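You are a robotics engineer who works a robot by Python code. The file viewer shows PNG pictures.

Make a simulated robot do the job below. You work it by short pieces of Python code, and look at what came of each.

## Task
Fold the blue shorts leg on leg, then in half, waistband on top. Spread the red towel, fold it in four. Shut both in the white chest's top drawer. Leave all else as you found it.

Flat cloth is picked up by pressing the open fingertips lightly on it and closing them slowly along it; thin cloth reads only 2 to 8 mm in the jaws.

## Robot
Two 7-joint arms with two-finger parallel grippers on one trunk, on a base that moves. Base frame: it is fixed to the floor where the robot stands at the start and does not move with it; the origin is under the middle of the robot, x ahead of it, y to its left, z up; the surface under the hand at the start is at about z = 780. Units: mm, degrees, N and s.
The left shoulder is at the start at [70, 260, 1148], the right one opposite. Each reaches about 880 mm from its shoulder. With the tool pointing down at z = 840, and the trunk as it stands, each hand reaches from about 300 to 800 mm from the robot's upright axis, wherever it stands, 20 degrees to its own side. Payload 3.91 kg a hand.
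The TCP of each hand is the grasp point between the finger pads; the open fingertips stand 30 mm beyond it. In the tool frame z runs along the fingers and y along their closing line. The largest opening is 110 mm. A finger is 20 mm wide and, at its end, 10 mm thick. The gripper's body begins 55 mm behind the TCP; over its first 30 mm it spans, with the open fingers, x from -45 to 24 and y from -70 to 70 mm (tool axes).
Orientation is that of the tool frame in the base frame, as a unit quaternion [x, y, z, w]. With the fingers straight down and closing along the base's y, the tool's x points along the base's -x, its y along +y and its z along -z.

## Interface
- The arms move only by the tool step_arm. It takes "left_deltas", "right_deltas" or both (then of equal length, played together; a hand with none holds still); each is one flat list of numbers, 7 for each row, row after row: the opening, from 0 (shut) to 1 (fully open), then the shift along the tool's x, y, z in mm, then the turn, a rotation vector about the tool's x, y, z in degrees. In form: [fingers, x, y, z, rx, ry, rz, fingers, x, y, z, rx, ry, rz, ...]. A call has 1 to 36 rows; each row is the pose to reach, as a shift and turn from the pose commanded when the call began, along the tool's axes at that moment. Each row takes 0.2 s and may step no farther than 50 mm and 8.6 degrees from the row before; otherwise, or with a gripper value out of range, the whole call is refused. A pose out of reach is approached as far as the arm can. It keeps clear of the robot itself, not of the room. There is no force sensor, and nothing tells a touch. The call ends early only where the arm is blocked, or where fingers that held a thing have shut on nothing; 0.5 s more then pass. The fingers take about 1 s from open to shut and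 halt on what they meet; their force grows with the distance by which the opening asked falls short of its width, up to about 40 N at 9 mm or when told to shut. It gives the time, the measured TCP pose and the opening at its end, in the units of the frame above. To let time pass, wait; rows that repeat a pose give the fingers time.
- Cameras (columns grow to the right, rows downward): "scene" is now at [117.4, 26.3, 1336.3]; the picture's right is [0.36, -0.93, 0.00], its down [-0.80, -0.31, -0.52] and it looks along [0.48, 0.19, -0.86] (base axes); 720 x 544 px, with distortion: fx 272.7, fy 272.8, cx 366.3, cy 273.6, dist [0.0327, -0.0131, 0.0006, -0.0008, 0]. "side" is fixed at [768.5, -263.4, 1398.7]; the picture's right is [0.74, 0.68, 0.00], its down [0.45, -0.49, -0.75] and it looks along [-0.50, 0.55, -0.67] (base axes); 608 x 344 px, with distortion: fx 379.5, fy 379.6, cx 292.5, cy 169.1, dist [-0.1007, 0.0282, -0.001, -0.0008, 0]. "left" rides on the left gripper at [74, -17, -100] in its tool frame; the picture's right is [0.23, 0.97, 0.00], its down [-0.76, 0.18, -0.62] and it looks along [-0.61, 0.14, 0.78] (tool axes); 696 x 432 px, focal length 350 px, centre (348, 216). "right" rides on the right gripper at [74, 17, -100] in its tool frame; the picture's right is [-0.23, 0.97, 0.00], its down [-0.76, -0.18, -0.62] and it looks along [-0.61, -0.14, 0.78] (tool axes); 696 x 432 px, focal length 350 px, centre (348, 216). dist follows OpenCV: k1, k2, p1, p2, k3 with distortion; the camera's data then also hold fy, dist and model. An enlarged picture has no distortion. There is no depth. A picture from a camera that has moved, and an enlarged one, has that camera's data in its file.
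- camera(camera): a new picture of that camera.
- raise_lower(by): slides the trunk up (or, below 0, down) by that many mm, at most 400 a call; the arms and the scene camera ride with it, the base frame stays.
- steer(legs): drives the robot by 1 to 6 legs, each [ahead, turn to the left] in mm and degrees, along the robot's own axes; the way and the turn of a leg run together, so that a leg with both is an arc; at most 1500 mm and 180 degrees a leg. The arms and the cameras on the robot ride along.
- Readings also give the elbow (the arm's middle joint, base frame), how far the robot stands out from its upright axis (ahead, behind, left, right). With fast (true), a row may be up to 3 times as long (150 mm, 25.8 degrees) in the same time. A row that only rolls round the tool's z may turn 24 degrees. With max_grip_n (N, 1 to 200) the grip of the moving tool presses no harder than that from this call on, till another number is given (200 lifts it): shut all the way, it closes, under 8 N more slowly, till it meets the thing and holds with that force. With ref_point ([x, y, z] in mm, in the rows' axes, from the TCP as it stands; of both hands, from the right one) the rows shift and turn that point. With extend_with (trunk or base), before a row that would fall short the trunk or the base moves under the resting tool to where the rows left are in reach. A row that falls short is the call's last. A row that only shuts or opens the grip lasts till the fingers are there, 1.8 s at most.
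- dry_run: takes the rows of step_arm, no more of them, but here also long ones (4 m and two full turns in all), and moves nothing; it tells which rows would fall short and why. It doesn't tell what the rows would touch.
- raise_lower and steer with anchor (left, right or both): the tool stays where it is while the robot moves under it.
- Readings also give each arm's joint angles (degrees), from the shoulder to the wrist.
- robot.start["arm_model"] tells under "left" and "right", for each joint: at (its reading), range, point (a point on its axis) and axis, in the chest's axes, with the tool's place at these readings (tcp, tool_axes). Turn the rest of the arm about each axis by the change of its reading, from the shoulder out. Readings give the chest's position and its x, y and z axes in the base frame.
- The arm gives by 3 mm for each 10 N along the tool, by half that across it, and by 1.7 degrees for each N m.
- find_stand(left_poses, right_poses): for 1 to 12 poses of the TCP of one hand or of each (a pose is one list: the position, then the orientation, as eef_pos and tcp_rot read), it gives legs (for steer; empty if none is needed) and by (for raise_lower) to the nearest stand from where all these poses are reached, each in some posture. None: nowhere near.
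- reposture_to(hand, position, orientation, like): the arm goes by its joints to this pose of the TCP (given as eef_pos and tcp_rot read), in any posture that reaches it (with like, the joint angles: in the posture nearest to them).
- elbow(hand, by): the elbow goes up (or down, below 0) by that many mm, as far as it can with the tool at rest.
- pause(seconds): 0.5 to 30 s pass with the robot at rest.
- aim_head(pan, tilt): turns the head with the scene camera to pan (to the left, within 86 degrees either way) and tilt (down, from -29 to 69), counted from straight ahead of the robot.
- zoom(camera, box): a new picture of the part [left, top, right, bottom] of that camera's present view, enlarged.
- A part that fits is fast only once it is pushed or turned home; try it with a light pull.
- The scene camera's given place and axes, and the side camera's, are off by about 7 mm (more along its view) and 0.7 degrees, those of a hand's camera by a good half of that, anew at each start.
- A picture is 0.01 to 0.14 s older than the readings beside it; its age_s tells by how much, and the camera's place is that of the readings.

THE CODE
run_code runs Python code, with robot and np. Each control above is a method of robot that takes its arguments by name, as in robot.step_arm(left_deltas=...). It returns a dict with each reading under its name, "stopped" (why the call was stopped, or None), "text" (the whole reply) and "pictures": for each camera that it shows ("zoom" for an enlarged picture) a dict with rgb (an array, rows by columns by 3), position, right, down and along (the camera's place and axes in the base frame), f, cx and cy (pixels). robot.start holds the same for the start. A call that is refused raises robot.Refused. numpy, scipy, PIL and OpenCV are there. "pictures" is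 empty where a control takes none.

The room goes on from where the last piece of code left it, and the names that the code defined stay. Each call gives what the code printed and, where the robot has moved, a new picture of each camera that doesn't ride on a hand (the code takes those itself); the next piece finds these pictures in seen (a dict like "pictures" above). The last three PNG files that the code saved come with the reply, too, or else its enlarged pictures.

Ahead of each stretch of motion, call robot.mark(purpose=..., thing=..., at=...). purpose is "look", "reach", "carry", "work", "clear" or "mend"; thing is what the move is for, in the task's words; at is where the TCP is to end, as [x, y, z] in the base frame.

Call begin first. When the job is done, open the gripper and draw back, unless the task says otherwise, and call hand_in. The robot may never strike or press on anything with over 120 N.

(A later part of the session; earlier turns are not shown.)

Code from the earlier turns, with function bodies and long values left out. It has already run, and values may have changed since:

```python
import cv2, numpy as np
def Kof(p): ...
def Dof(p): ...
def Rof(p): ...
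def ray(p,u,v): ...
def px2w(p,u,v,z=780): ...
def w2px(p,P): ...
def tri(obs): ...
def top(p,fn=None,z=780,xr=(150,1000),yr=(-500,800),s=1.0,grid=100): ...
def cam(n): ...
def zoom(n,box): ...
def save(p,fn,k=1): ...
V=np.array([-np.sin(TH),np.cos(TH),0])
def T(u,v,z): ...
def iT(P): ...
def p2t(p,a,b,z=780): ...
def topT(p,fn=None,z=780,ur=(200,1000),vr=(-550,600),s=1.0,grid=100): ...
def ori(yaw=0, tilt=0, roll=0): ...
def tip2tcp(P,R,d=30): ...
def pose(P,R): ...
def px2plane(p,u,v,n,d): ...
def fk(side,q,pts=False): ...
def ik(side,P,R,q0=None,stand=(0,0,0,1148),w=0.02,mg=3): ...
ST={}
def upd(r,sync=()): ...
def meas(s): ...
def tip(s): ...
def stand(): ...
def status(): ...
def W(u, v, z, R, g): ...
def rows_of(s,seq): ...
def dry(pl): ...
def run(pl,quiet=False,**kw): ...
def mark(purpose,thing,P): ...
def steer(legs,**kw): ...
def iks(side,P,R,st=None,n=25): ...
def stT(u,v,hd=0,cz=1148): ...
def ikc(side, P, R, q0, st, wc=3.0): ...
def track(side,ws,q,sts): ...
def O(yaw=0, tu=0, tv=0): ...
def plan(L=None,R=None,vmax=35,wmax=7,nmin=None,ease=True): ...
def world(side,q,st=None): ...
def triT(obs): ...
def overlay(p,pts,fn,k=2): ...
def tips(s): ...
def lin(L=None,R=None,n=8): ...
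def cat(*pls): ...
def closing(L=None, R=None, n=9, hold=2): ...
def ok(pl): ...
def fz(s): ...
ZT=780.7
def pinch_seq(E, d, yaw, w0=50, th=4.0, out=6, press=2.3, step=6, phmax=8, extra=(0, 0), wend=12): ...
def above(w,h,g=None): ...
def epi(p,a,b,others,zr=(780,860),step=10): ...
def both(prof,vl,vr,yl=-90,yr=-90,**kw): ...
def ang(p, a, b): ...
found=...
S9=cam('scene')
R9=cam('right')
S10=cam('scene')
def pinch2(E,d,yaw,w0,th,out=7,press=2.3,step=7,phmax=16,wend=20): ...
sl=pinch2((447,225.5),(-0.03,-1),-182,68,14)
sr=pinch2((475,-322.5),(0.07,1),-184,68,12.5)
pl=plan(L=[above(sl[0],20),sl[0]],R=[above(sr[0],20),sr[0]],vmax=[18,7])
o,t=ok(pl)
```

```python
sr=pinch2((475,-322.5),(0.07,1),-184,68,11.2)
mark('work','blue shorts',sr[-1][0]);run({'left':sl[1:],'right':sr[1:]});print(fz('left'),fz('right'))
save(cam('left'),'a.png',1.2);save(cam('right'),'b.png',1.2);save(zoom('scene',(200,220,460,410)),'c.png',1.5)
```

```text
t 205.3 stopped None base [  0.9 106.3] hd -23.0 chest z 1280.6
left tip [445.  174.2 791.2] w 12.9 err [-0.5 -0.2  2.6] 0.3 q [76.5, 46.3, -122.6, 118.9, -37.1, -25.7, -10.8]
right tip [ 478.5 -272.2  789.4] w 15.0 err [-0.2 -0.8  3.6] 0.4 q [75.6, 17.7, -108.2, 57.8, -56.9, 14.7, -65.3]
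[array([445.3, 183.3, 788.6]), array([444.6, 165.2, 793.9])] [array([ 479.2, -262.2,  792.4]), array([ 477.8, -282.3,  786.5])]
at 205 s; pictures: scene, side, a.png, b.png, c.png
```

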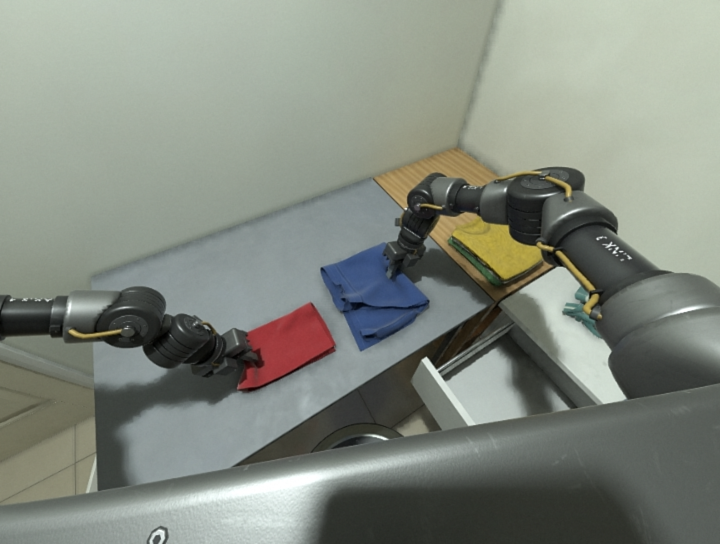

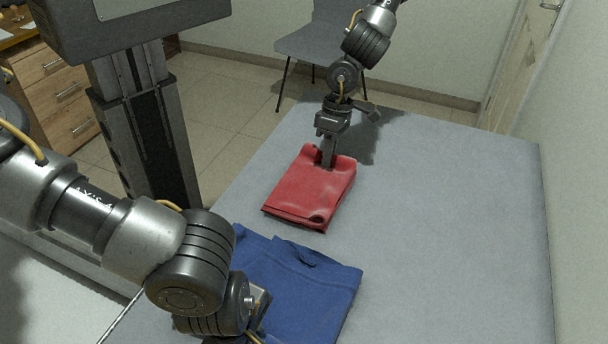

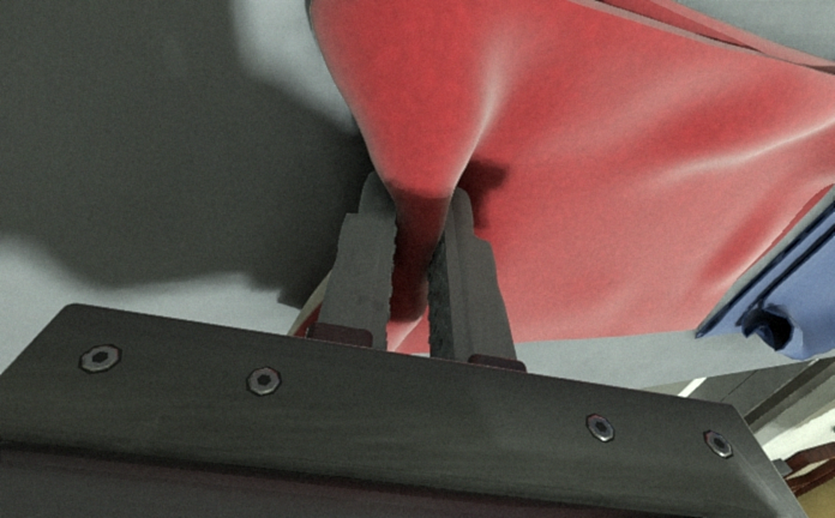

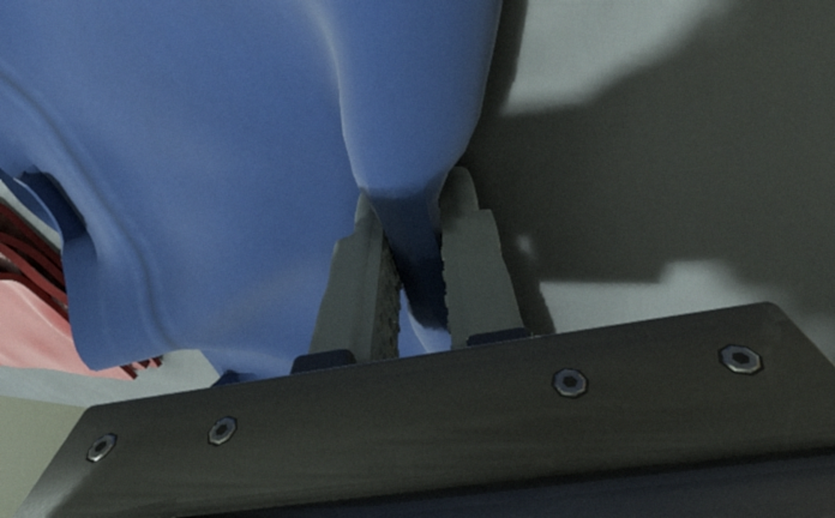

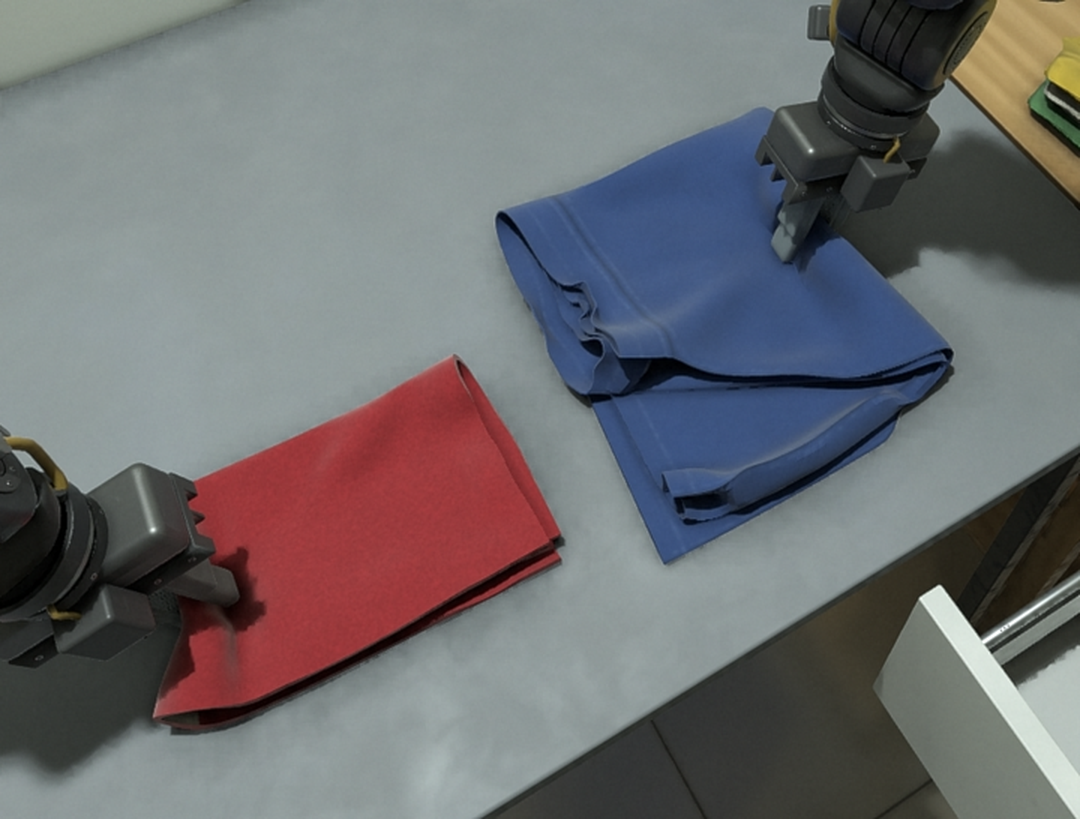

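```python
status()
pl=plan(L=[W(445,170,820,O(-182,0,-13),0),W(443,140,920,O(-184,0,-5),0),W(436,90,1005,O(-190,0,0),0)],R=[W(478,-270,820,O(-184,1,13),0),W(474,-245,915,O(-182,0,5),0),W(460,-215,1005,O(-178,0,0),0)],vmax=[14,26,28]);o,t=ok(pl);print(len(pl['left']),t)
if o:
    mark('carry','blue shorts and red towel',T(460,-215,1035));run(pl)
    save(cam('left'),'a.png',1.2);save(cam('right'),'b.png',1.2);save(zoom('scene',(200,170,500,400)),'c.png',1.5)
```

```text
t 205.3 stopped None base [  0.9 106.3] hd -23.0 chest z 1280.6
left tip [445.  174.2 791.2] w 12.9 err [-0.5 -0.2  2.6] 0.3 q [76.5, 46.3, -122.6, 118.9, -37.1, -25.7, -10.8]
right tip [ 478.5 -272.2  789.4] w 15.0 err [-0.2 -0.8  3.6] 0.4 q [75.6, 17.7, -108.2, 57.8, -56.9, 14.7, -65.3]
12 every row is in reach
t 208.5 stopped None base [  0.9 106.3] hd -23.0 chest z 1279.2
left tip [ 436.9   89.8 1004.7] w 12.2 err [ 0.9 -0.2 -0.3] 0.2 q [110.4, 20.9, -113.7, 128.3, -65.8, 5.2, 27.5]
right tip [ 460.1 -215.  1004.6] w 14.3 err [ 0.2 -0.  -0.4] 0.3 q [105.2, 13.2, -112.4, 91.5, -70.9, 14.4, -36.9]
at 210 s; pictures: scene, side, a.png, b.png, c.png
```

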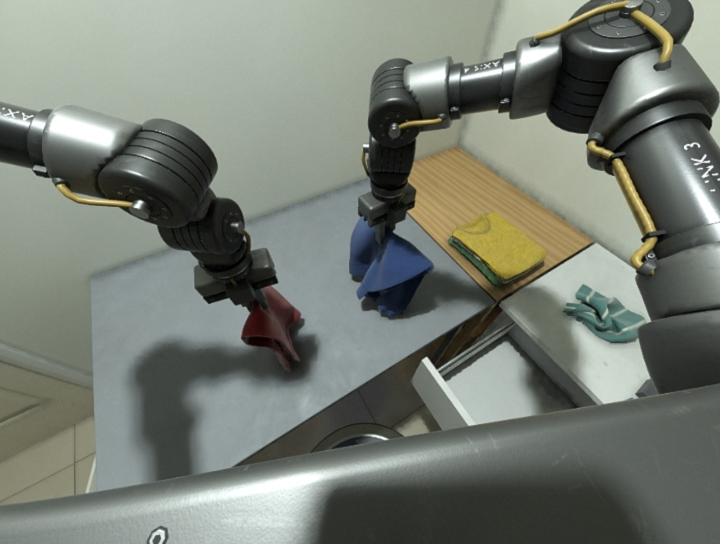

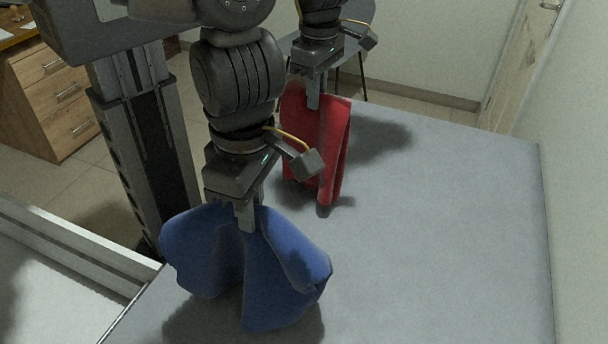

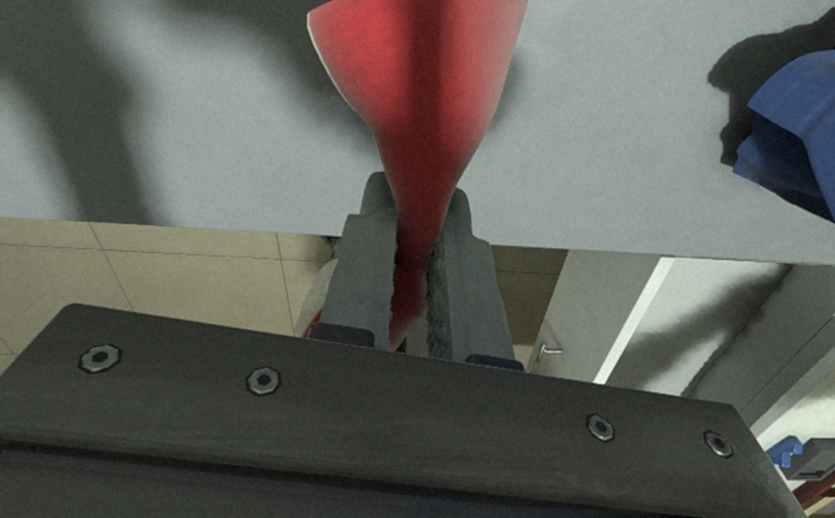

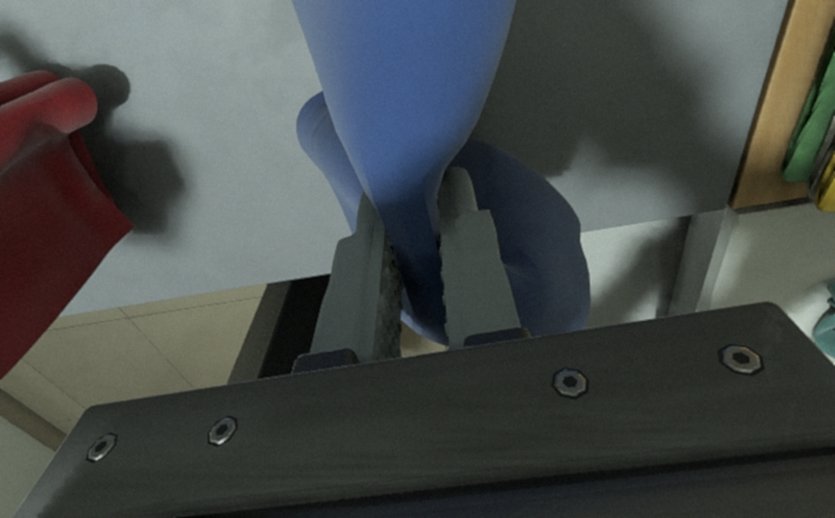

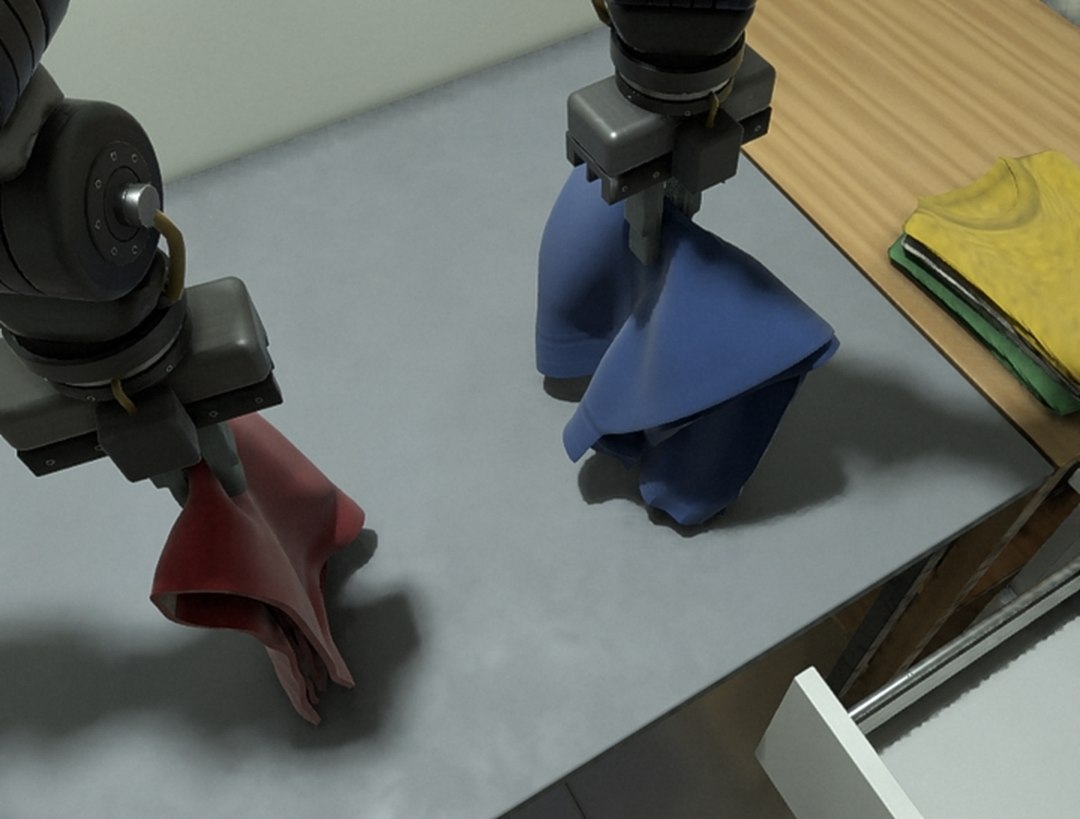

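```python
S=cam('scene');D=cam('side');zc=zoom('scene',(200,170,500,400));zs=zoom('side',(140,170,370,344));save(zs,'a.png',1.6);zs2=zoom('side',(250,70,400,230));save(zs2,'b.png',1.5)
print('near crease end',triT([(zc,838/1.5,342/1.5),(D,160,233)]))
print('far crease end',[iT(px2plane(D,333,272,V,vv)) for vv in(-215,-240,-260)])
print('bottom',p2t(zc,690/1.5,524/1.5,800),p2t(D,250,331,800),p2t(D,205,299,800))
st=stT(1,106,-90,1200)
track('right',[W(u,v,z,O(-270,t,0),0) for u,v,z,t in[(50,-365,1000,0),(50,-365,800,0),(-130,-375,680,5),(-280,-395,590,10),(-385,-400,575,0)]],ST['right_joint angles'],[st]*5)
track('left',[W(u,v,z,O(-270,t,0),0) for u,v,z,t in[(380,-270,1020,0),(-90,-360,1000,0),(-90,-360,790,0),(40,-360,620,-10),(120,-360,578,0)]],ST['left_joint angles'],[st]*5)
```

```text
near crease end (array([ 344. , -269.5,  986.1]), array([5., 5.]))
far crease end [array([ 575.7, -215. ,  953.6]), array([ 581.3, -240. ,  992.4]), array([ 585.7, -260. , 1023.5])]
bottom [ 359.3 -180.9  800. ] [ 466.9 -275.9  800. ] [ 368.5 -256.4  800. ]
right [  50. -365. 1030.] q [ 119.4   -8.8 -112.9   91.5  -61.4   28.3   11.6] err 0.0 margin 14 elbow [ 397.6 -174.2  171.1]
right [  50. -365.  830.] q [  91.6  -10.9 -116.4   81.8  -63.7    5.3    3.5] err 0.0 margin 12 elbow [ 436.4 -161.7   -3.2]
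right [-132.6 -375.   709.9] q [  76.6   17.3 -117.4   88.7  -53.5  -10.5  -19.9] err 0.0 margin 30 elbow [ 425.7 -346.8  -99.5]
right [-285.2 -395.   619.5] q [  63.7   32.3 -112.9   70.3  -41.7   -1.5  -51.5] err 0.0 margin 34 elbow [ 364.7 -438.6 -159.2]
right [-385. -400.  605.] q [  61.5   34.9 -111.2   60.9  -46.2   -3.6  -61. ] err 0.0 margin 36 elbow [ 351.6 -453.3 -165.5]
left [ 380. -270. 1050.] q [ 141.5   56.4 -133.5  134.5  -73.2   19.9  -19.4] err 0.1 margin 9 elbow [228.4 562.7 165.5]
left [ -90. -360. 1030.] q [ 118.4  -14.8 -111.3   84.4  -63.5   30.1   11. ] err 0.1 margin 8 elbow [390.3 135.6 161.1]
left [ -90. -360.  820.] q [  87.4  -16.6 -113.1   72.2  -67.9    4.3    0.2] err 0.1 margin 6 elbow [423.3 124.4 -27.9]
left [  45.2 -360.   649.5] q [  66.1    7.6 -113.6   75.2  -48.9  -12.4  -24.4] err 0.0 margin 31 elbow [ 411.3  282.  -164.3]
left [ 120. -360.  608.] q [  62.1    9.7 -114.    69.1  -53.8  -16.   -29.9] err 0.0 margin 30 elbow [ 398.   296.1 -187.3]
at 213 s; pictures: a.png, b.png
```

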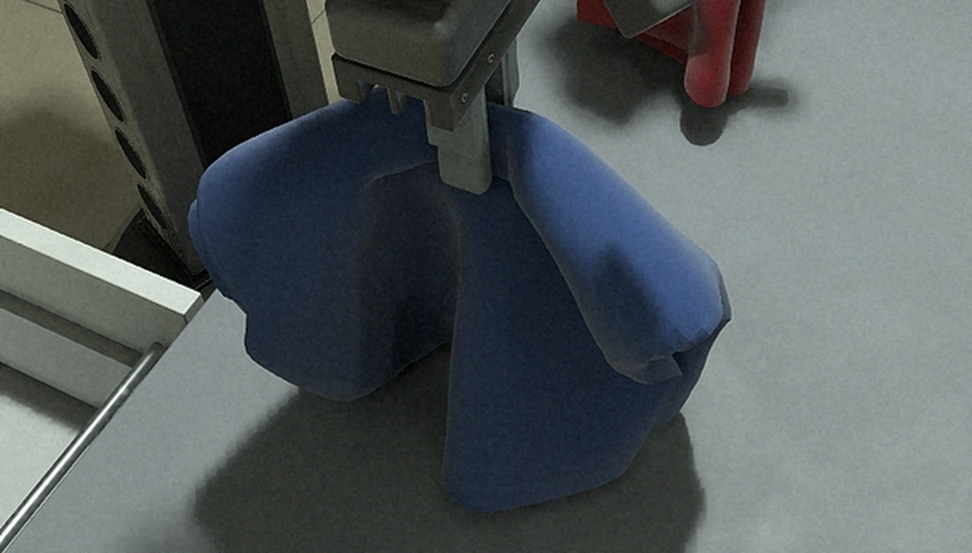

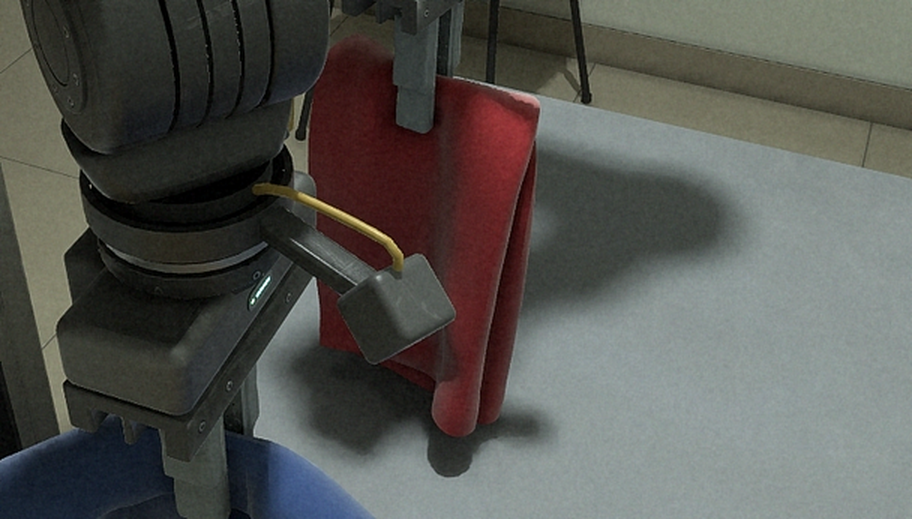

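```python
pl=plan(L=[W(489,258,1030,O(-203,0,0),0)],R=[W(442,-48,1030,O(-203,0,0),0)],vmax=25);o,t=ok(pl);print(t)
if o:
    mark('carry','blue shorts and red towel',T(30,-360,1060));run(pl)
    r=steer([[0,-66]])
    save(zoom('scene',(130,170,560,430)),'a.png',1.6);save(cam('right'),'b.png',1.2)
```

```text
every row is in reach
t 215.6 stopped None base [  0.9 106.3] hd -23.0 chest z 1279.9
left tip [ 489.3  257.9 1029. ] w 12.2 err [ 0.3 -0.1 -1. ] 0.1 q [119.3, 51.0, -120.9, 134.9, -72.1, 7.6, -9.9]
right tip [ 441.9  -47.6 1029.7] w 12.9 err [-0.1  0.4 -0.3] 0.3 q [108.7, -4.8, -107.1, 94.7, -69.9, 17.2, 9.6]
t 219.2 stopped None base [ -1.2 105.5] hd -89.2 chest z 1279.9
left tip [ 335.8 -278.8 1028.9] w 11.5 err [0. 0. 0.] 0.0 q [119.2, 51.0, -120.8, 134.9, -72.1, 7.6, -10.1]
right tip [  36.9 -357.7 1030.3] w 11.9 err [0. 0. 0.] 0.0 q [108.7, -4.9, -107.1, 94.6, -70.1, 17.3, 9.9]
at 220 s; pictures: scene, side, a.png, b.png
```

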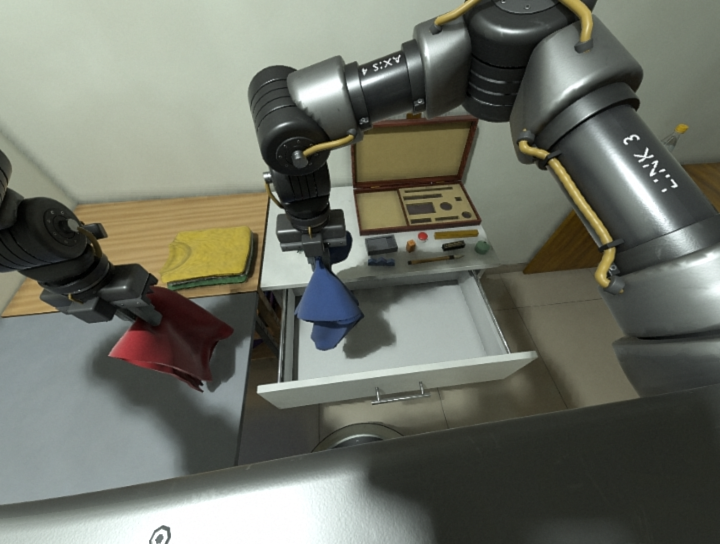

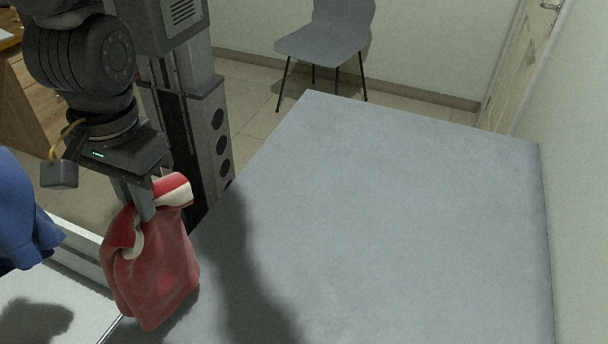

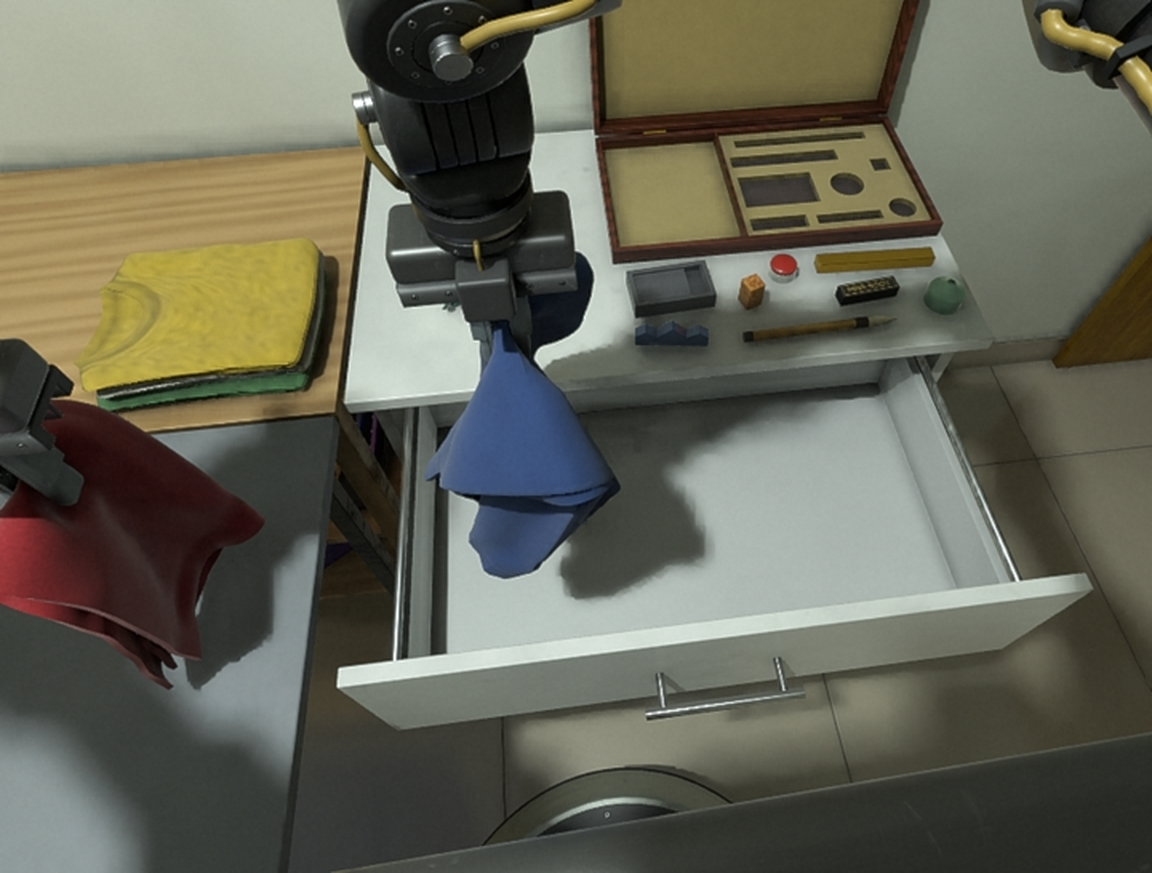

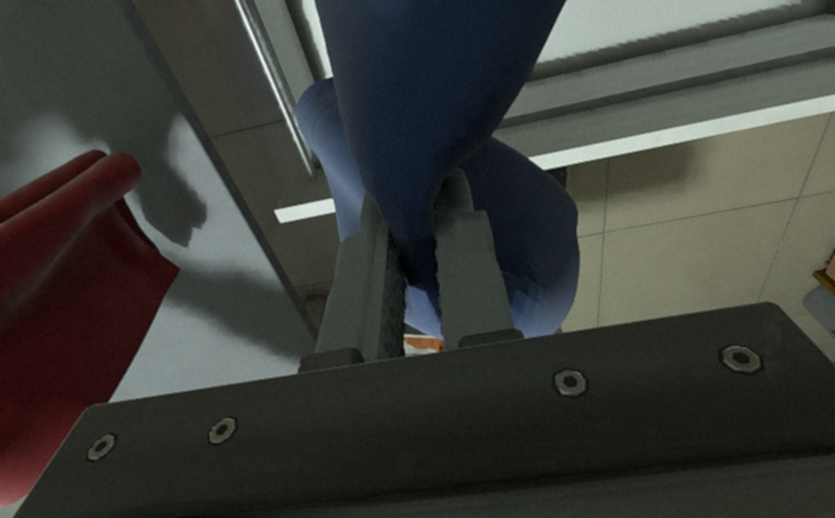

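```python
mark('carry','blue shorts',T(65,-358,835))
r=robot.raise_lower(by=-80,anchor='left');upd(r,('left','right'));status()
pl=plan(R=[W(65,-358,805,O(-270,0,0),0)],vmax=28);o,t=ok(pl);print(t)
if o:
    run(pl);save(zoom('scene',(200,200,560,430)),'a.png',1.6);save(cam('right'),'b.png',1.2);save(zoom('side',(0,180,220,344)),'c.png',1.3)
```

```text
t 222.4 stopped None base [ -1.2 105.5] hd -89.2 chest z 1200.2
left tip [ 335.4 -278.9 1029.1] w 11.5 err [0. 0. 0.] 0.0 q [130.8, 51.1, -117.2, 134.4, -76.8, 21.7, -10.5]
right tip [  36.9 -358.3  950.3] w 11.9 err [0. 0. 0.] 0.0 q [108.6, -4.9, -107.0, 94.4, -70.2, 17.3, 9.8]
every row is in reach
t 224.9 stopped None base [ -1.2 105.5] hd -89.2 chest z 1200.2
left tip [ 335.5 -278.9 1028.7] w 11.5 err [ 0.1 -0.  -0.4] 0.0 q [130.8, 51.1, -117.2, 134.4, -76.8, 21.6, -10.5]
right tip [  64.4 -356.9  804.2] w 11.9 err [-0.6  1.2 -0.8] 0.2 q [92.4, -11.8, -116.4, 82.7, -63.5, 5.4, 5.9]
at 226 s; pictures: scene, side, a.png, b.png, c.png
```

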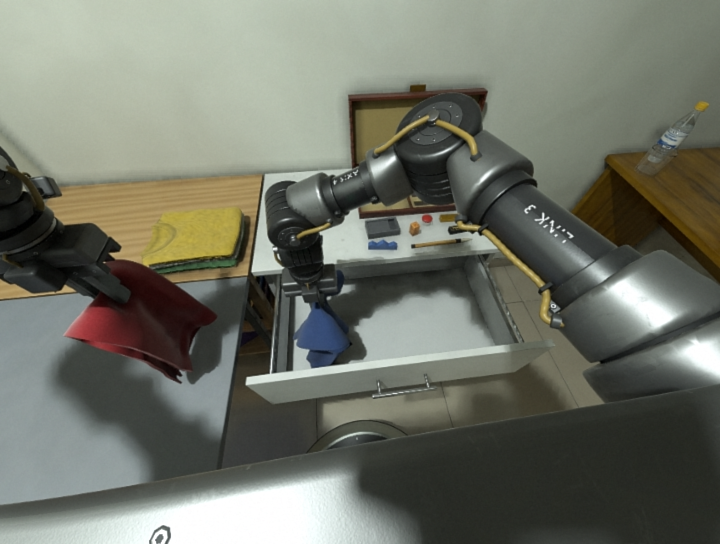

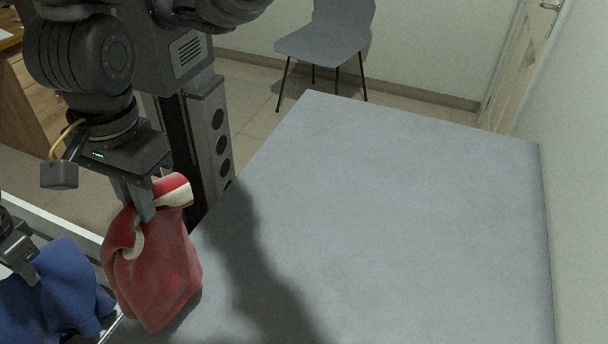

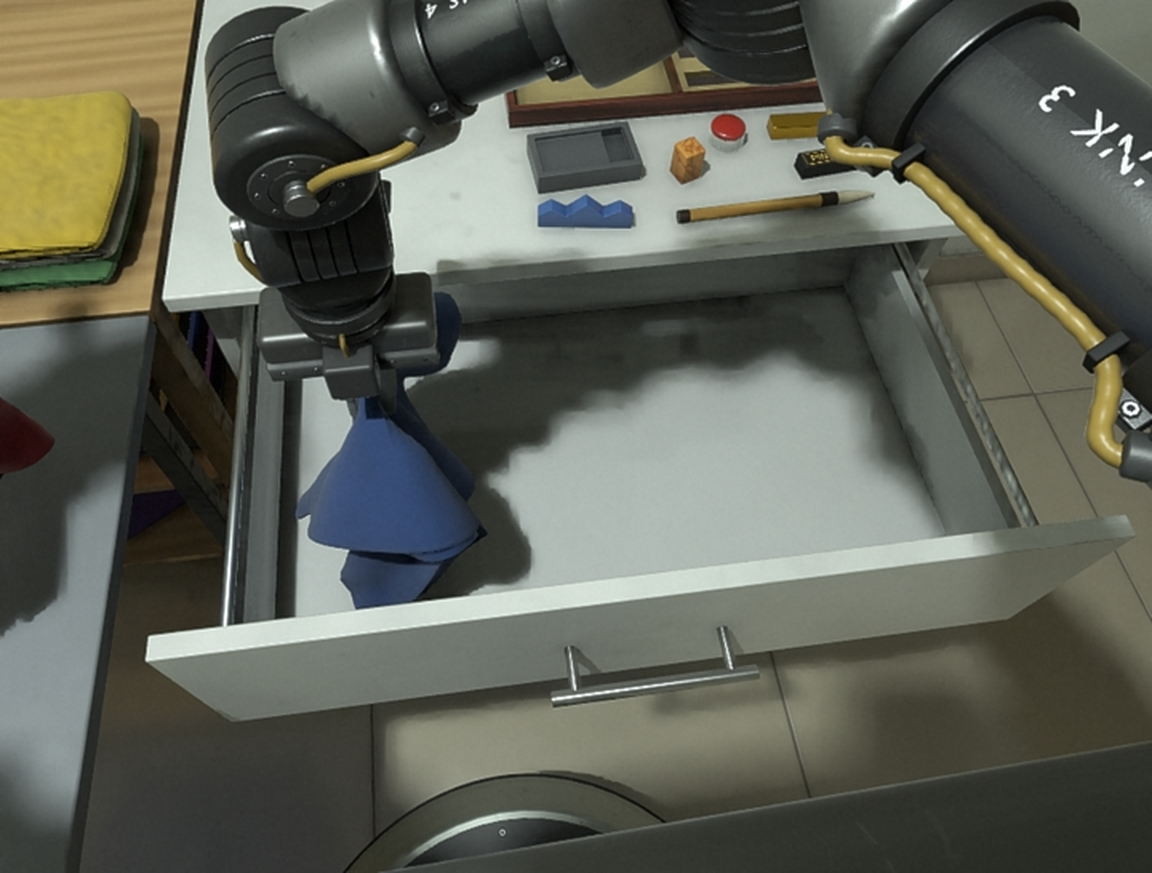

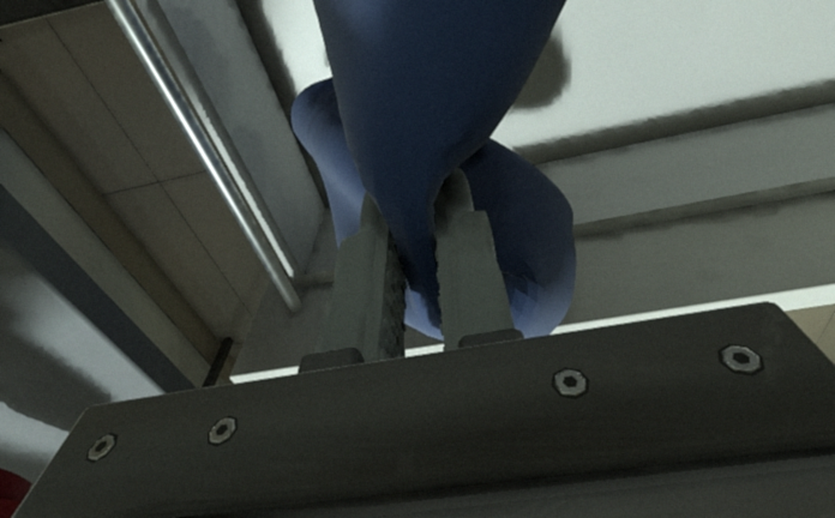

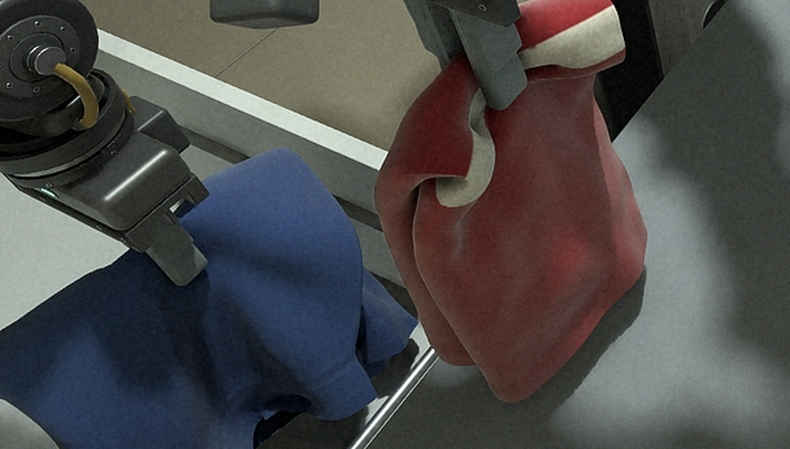

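```python
status()
pl=plan(R=[W(10,-362,755,O(-270,5,0),0),W(-90,-372,680,O(-270,12,0),0),W(-190,-384,615,O(-270,15,0),0),W(-270,-391,590,O(-270,15,0),0),W(-345,-393,586,O(-270,13,0),0)],vmax=[25,30,30,26,20]);o,t=ok(pl);print(len(pl['right']),t)
if o:
    mark('carry','blue shorts',T(-352,-393,615));run(pl)
    zc=zoom('scene',(270,230,550,400));save(zc,'a.png',1.6);save(cam('right'),'b.png',1.3);save(cam('left'),'c.png',1.2)
```

```text
t 224.9 stopped None base [ -1.2 105.5] hd -89.2 chest z 1200.2
left tip [ 335.5 -278.9 1028.7] w 11.5 err [ 0.1 -0.  -0.4] 0.0 q [130.8, 51.1, -117.2, 134.4, -76.8, 21.6, -10.5]
right tip [  64.4 -356.9  804.2] w 11.9 err [-0.6  1.2 -0.8] 0.2 q [92.4, -11.8, -116.4, 82.7, -63.5, 5.4, 5.9]
20 every row is in reach
t 230.0 stopped None base [ -1.2 105.5] hd -89.2 chest z 1200.1
left tip [ 335.2 -278.6 1028.9] w 11.5 err [-0.2  0.3 -0.2] 0.0 q [130.8, 51.1, -117.2, 134.4, -76.8, 21.6, -10.5]
right tip [-346.4 -393.2  587.2] w 11.2 err [-1.5 -0.3  1.2] 0.3 q [66.8, 37.8, -124.3, 67.2, -30.8, 10.3, -53.5]
at 231 s; pictures: scene, side, a.png, b.png, c.png
```

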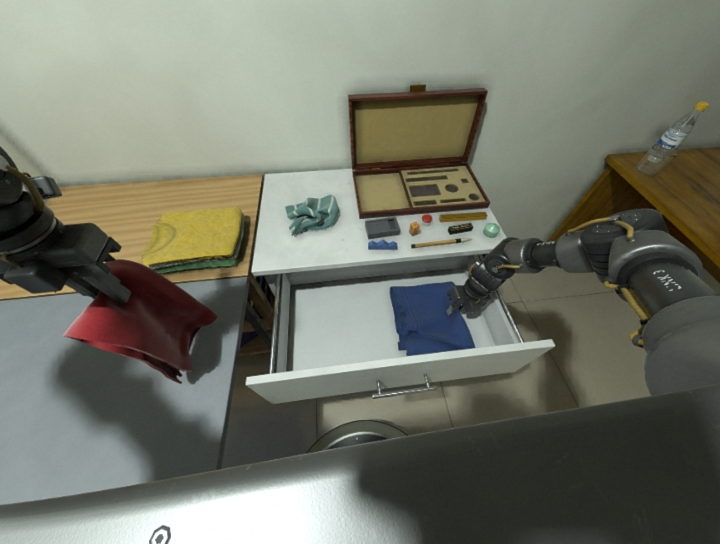

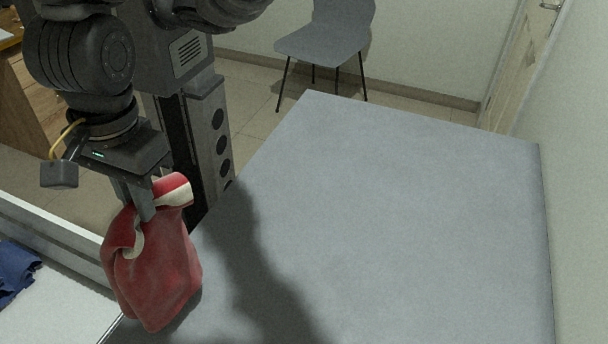

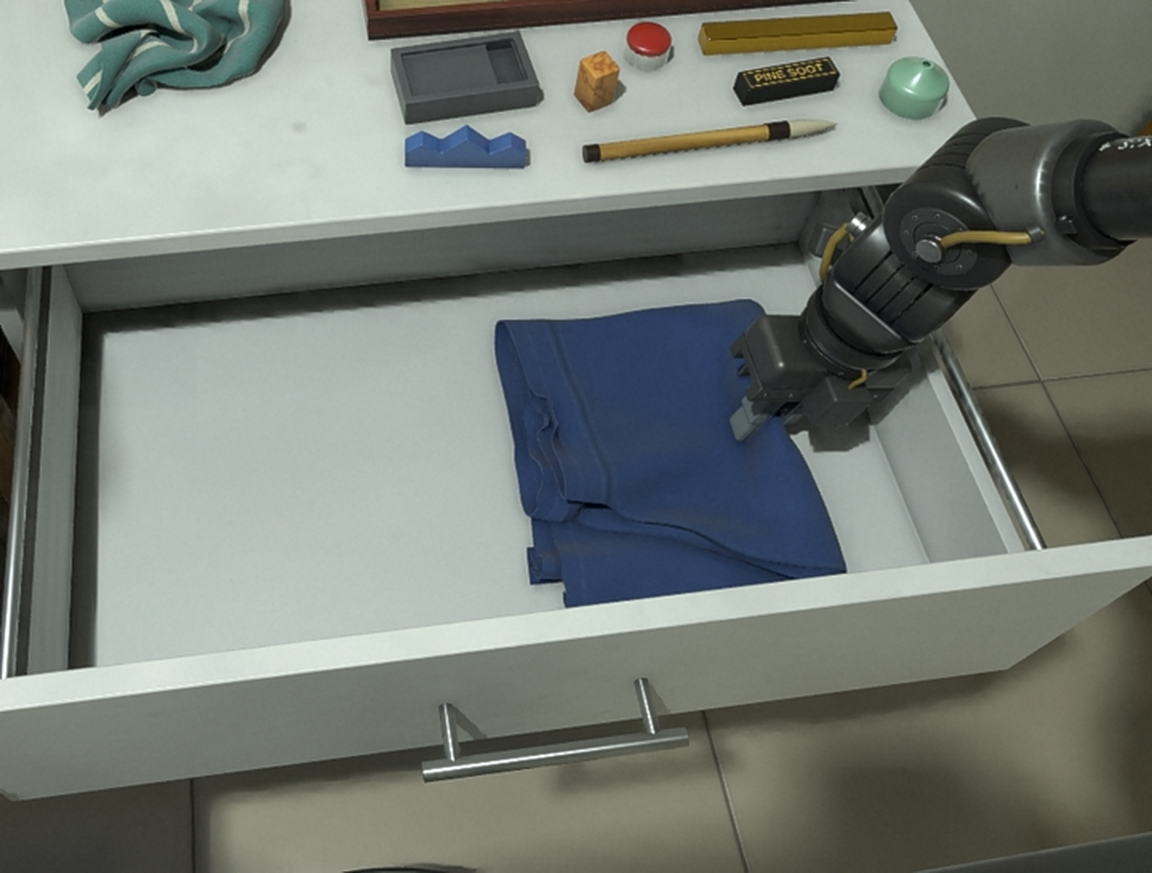

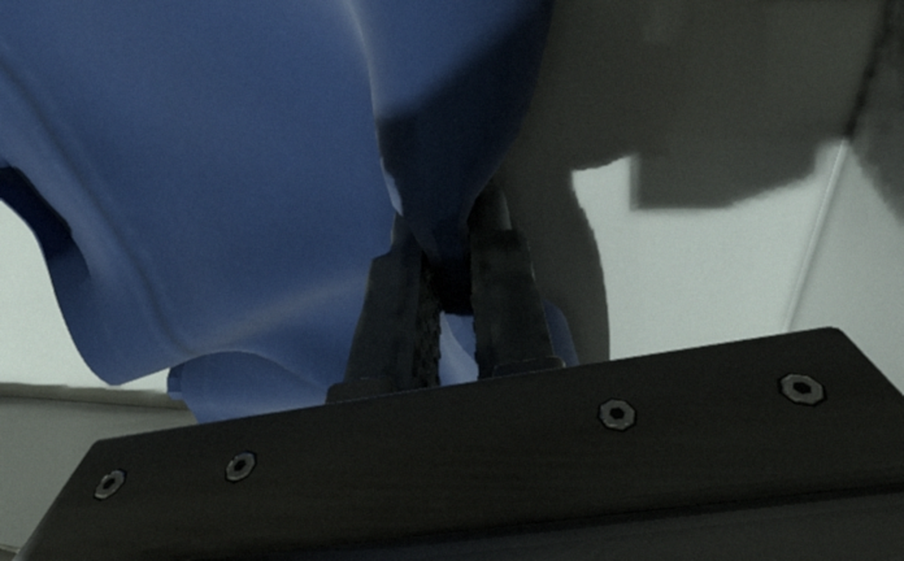

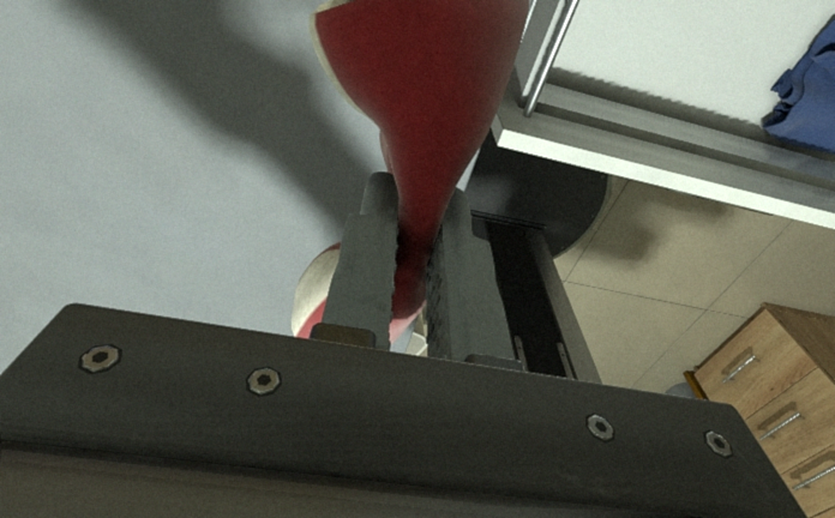

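```python
pl=plan(R=[W(-347,-393,579,O(-270,10,0),0),W(-361,-393,580,O(-270,3,0),60),W(-358,-388,605,O(-270,0,0),66),W(-335,-365,690,O(-270,0,0),66)],vmax=[10,10,18,28],nmin=[1,4,1,1]);o,t=ok(pl);print(len(pl['right']),t)
if o:
    mark('clear','blue shorts',T(-335,-365,720));run(pl)
    zc=zoom('scene',(360,255,510,375));save(zc,'a.png',1.6);R11=cam('right');save(R11,'b.png',1.4);save(zoom('left',(590,0,696,150)),'c.png',1.6)
```

```text
11 every row is in reach
t 237.7 stopped None base [ -1.2 105.5] hd -89.2 chest z 1199.2
left tip [ 335.2 -278.6 1028.9] w 11.5 err [-0.2  0.3 -0.2] 0.0 q [130.9, 51.1, -117.1, 134.4, -76.8, 21.8, -10.5]
right tip [-335.8 -364.9  690.1] w 66.1 err [-0.9 -0.   0.1] 0.5 q [79.4, 42.5, -120.4, 95.0, -52.9, -10.5, -38.4]
at 238 s; pictures: scene, side, a.png, b.png, c.png
```

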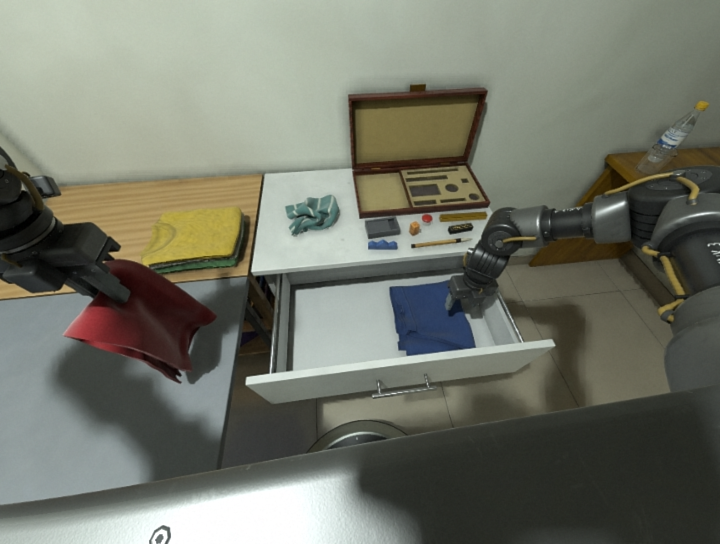

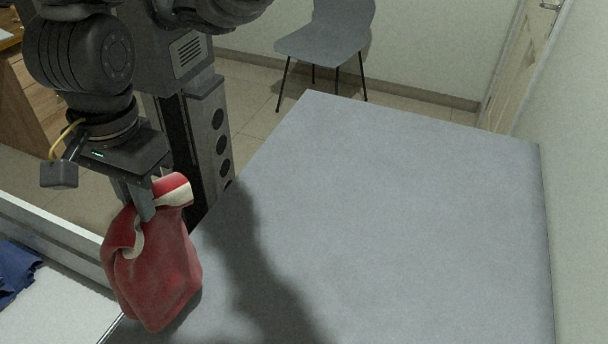

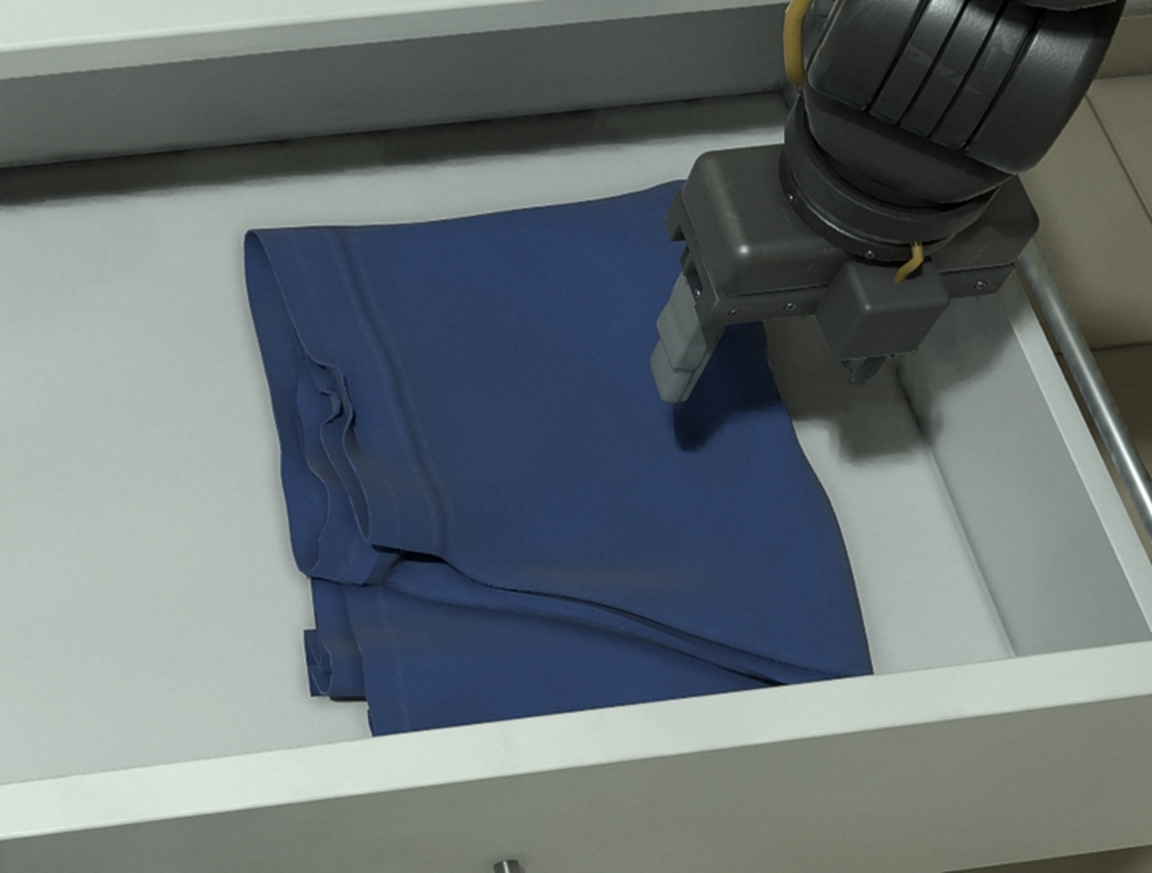

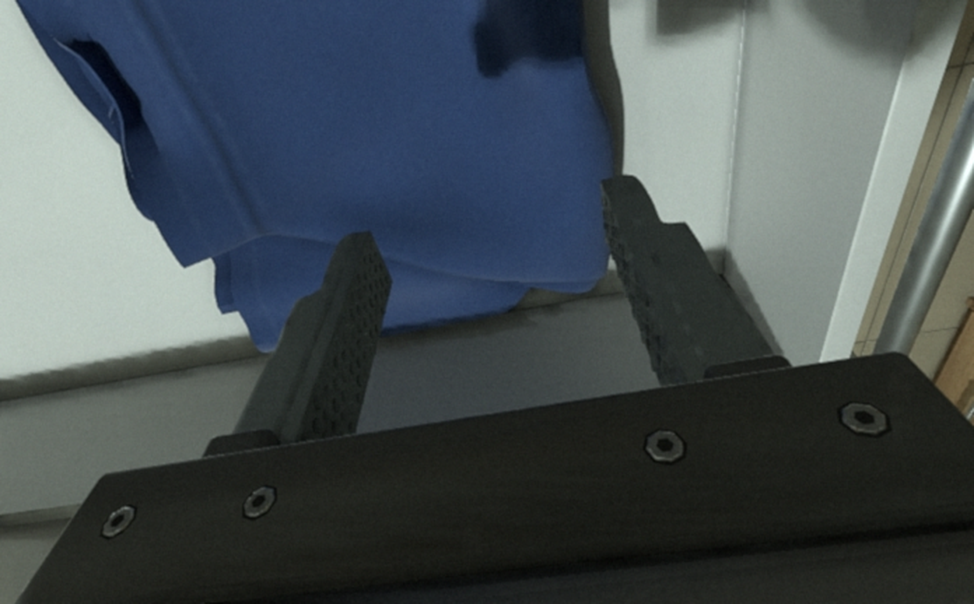

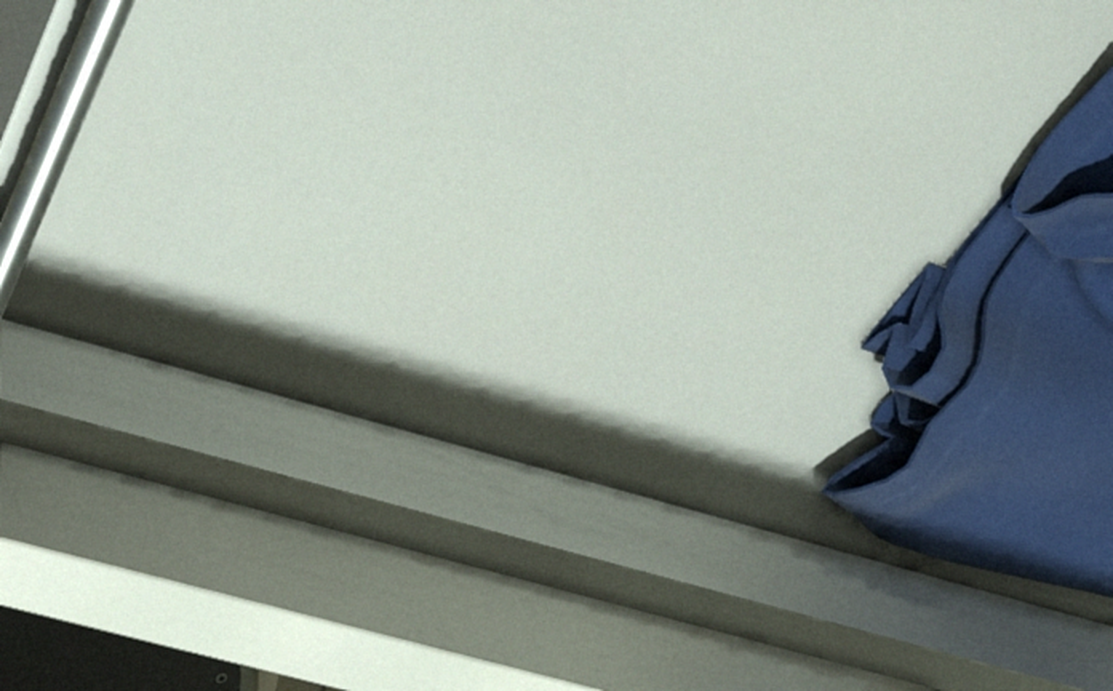

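```python
za=zoom('side',(0,230,80,310));save(za,'a.png',1.8)
zb=zoom('left',(655,40,696,115));save(zb,'b.png',1.8)
zc=zoom('scene',(388,325,428,360));save(zc,'c.png',1.4)
```

```text
at 238 s; pictures: a.png, b.png, c.png
```

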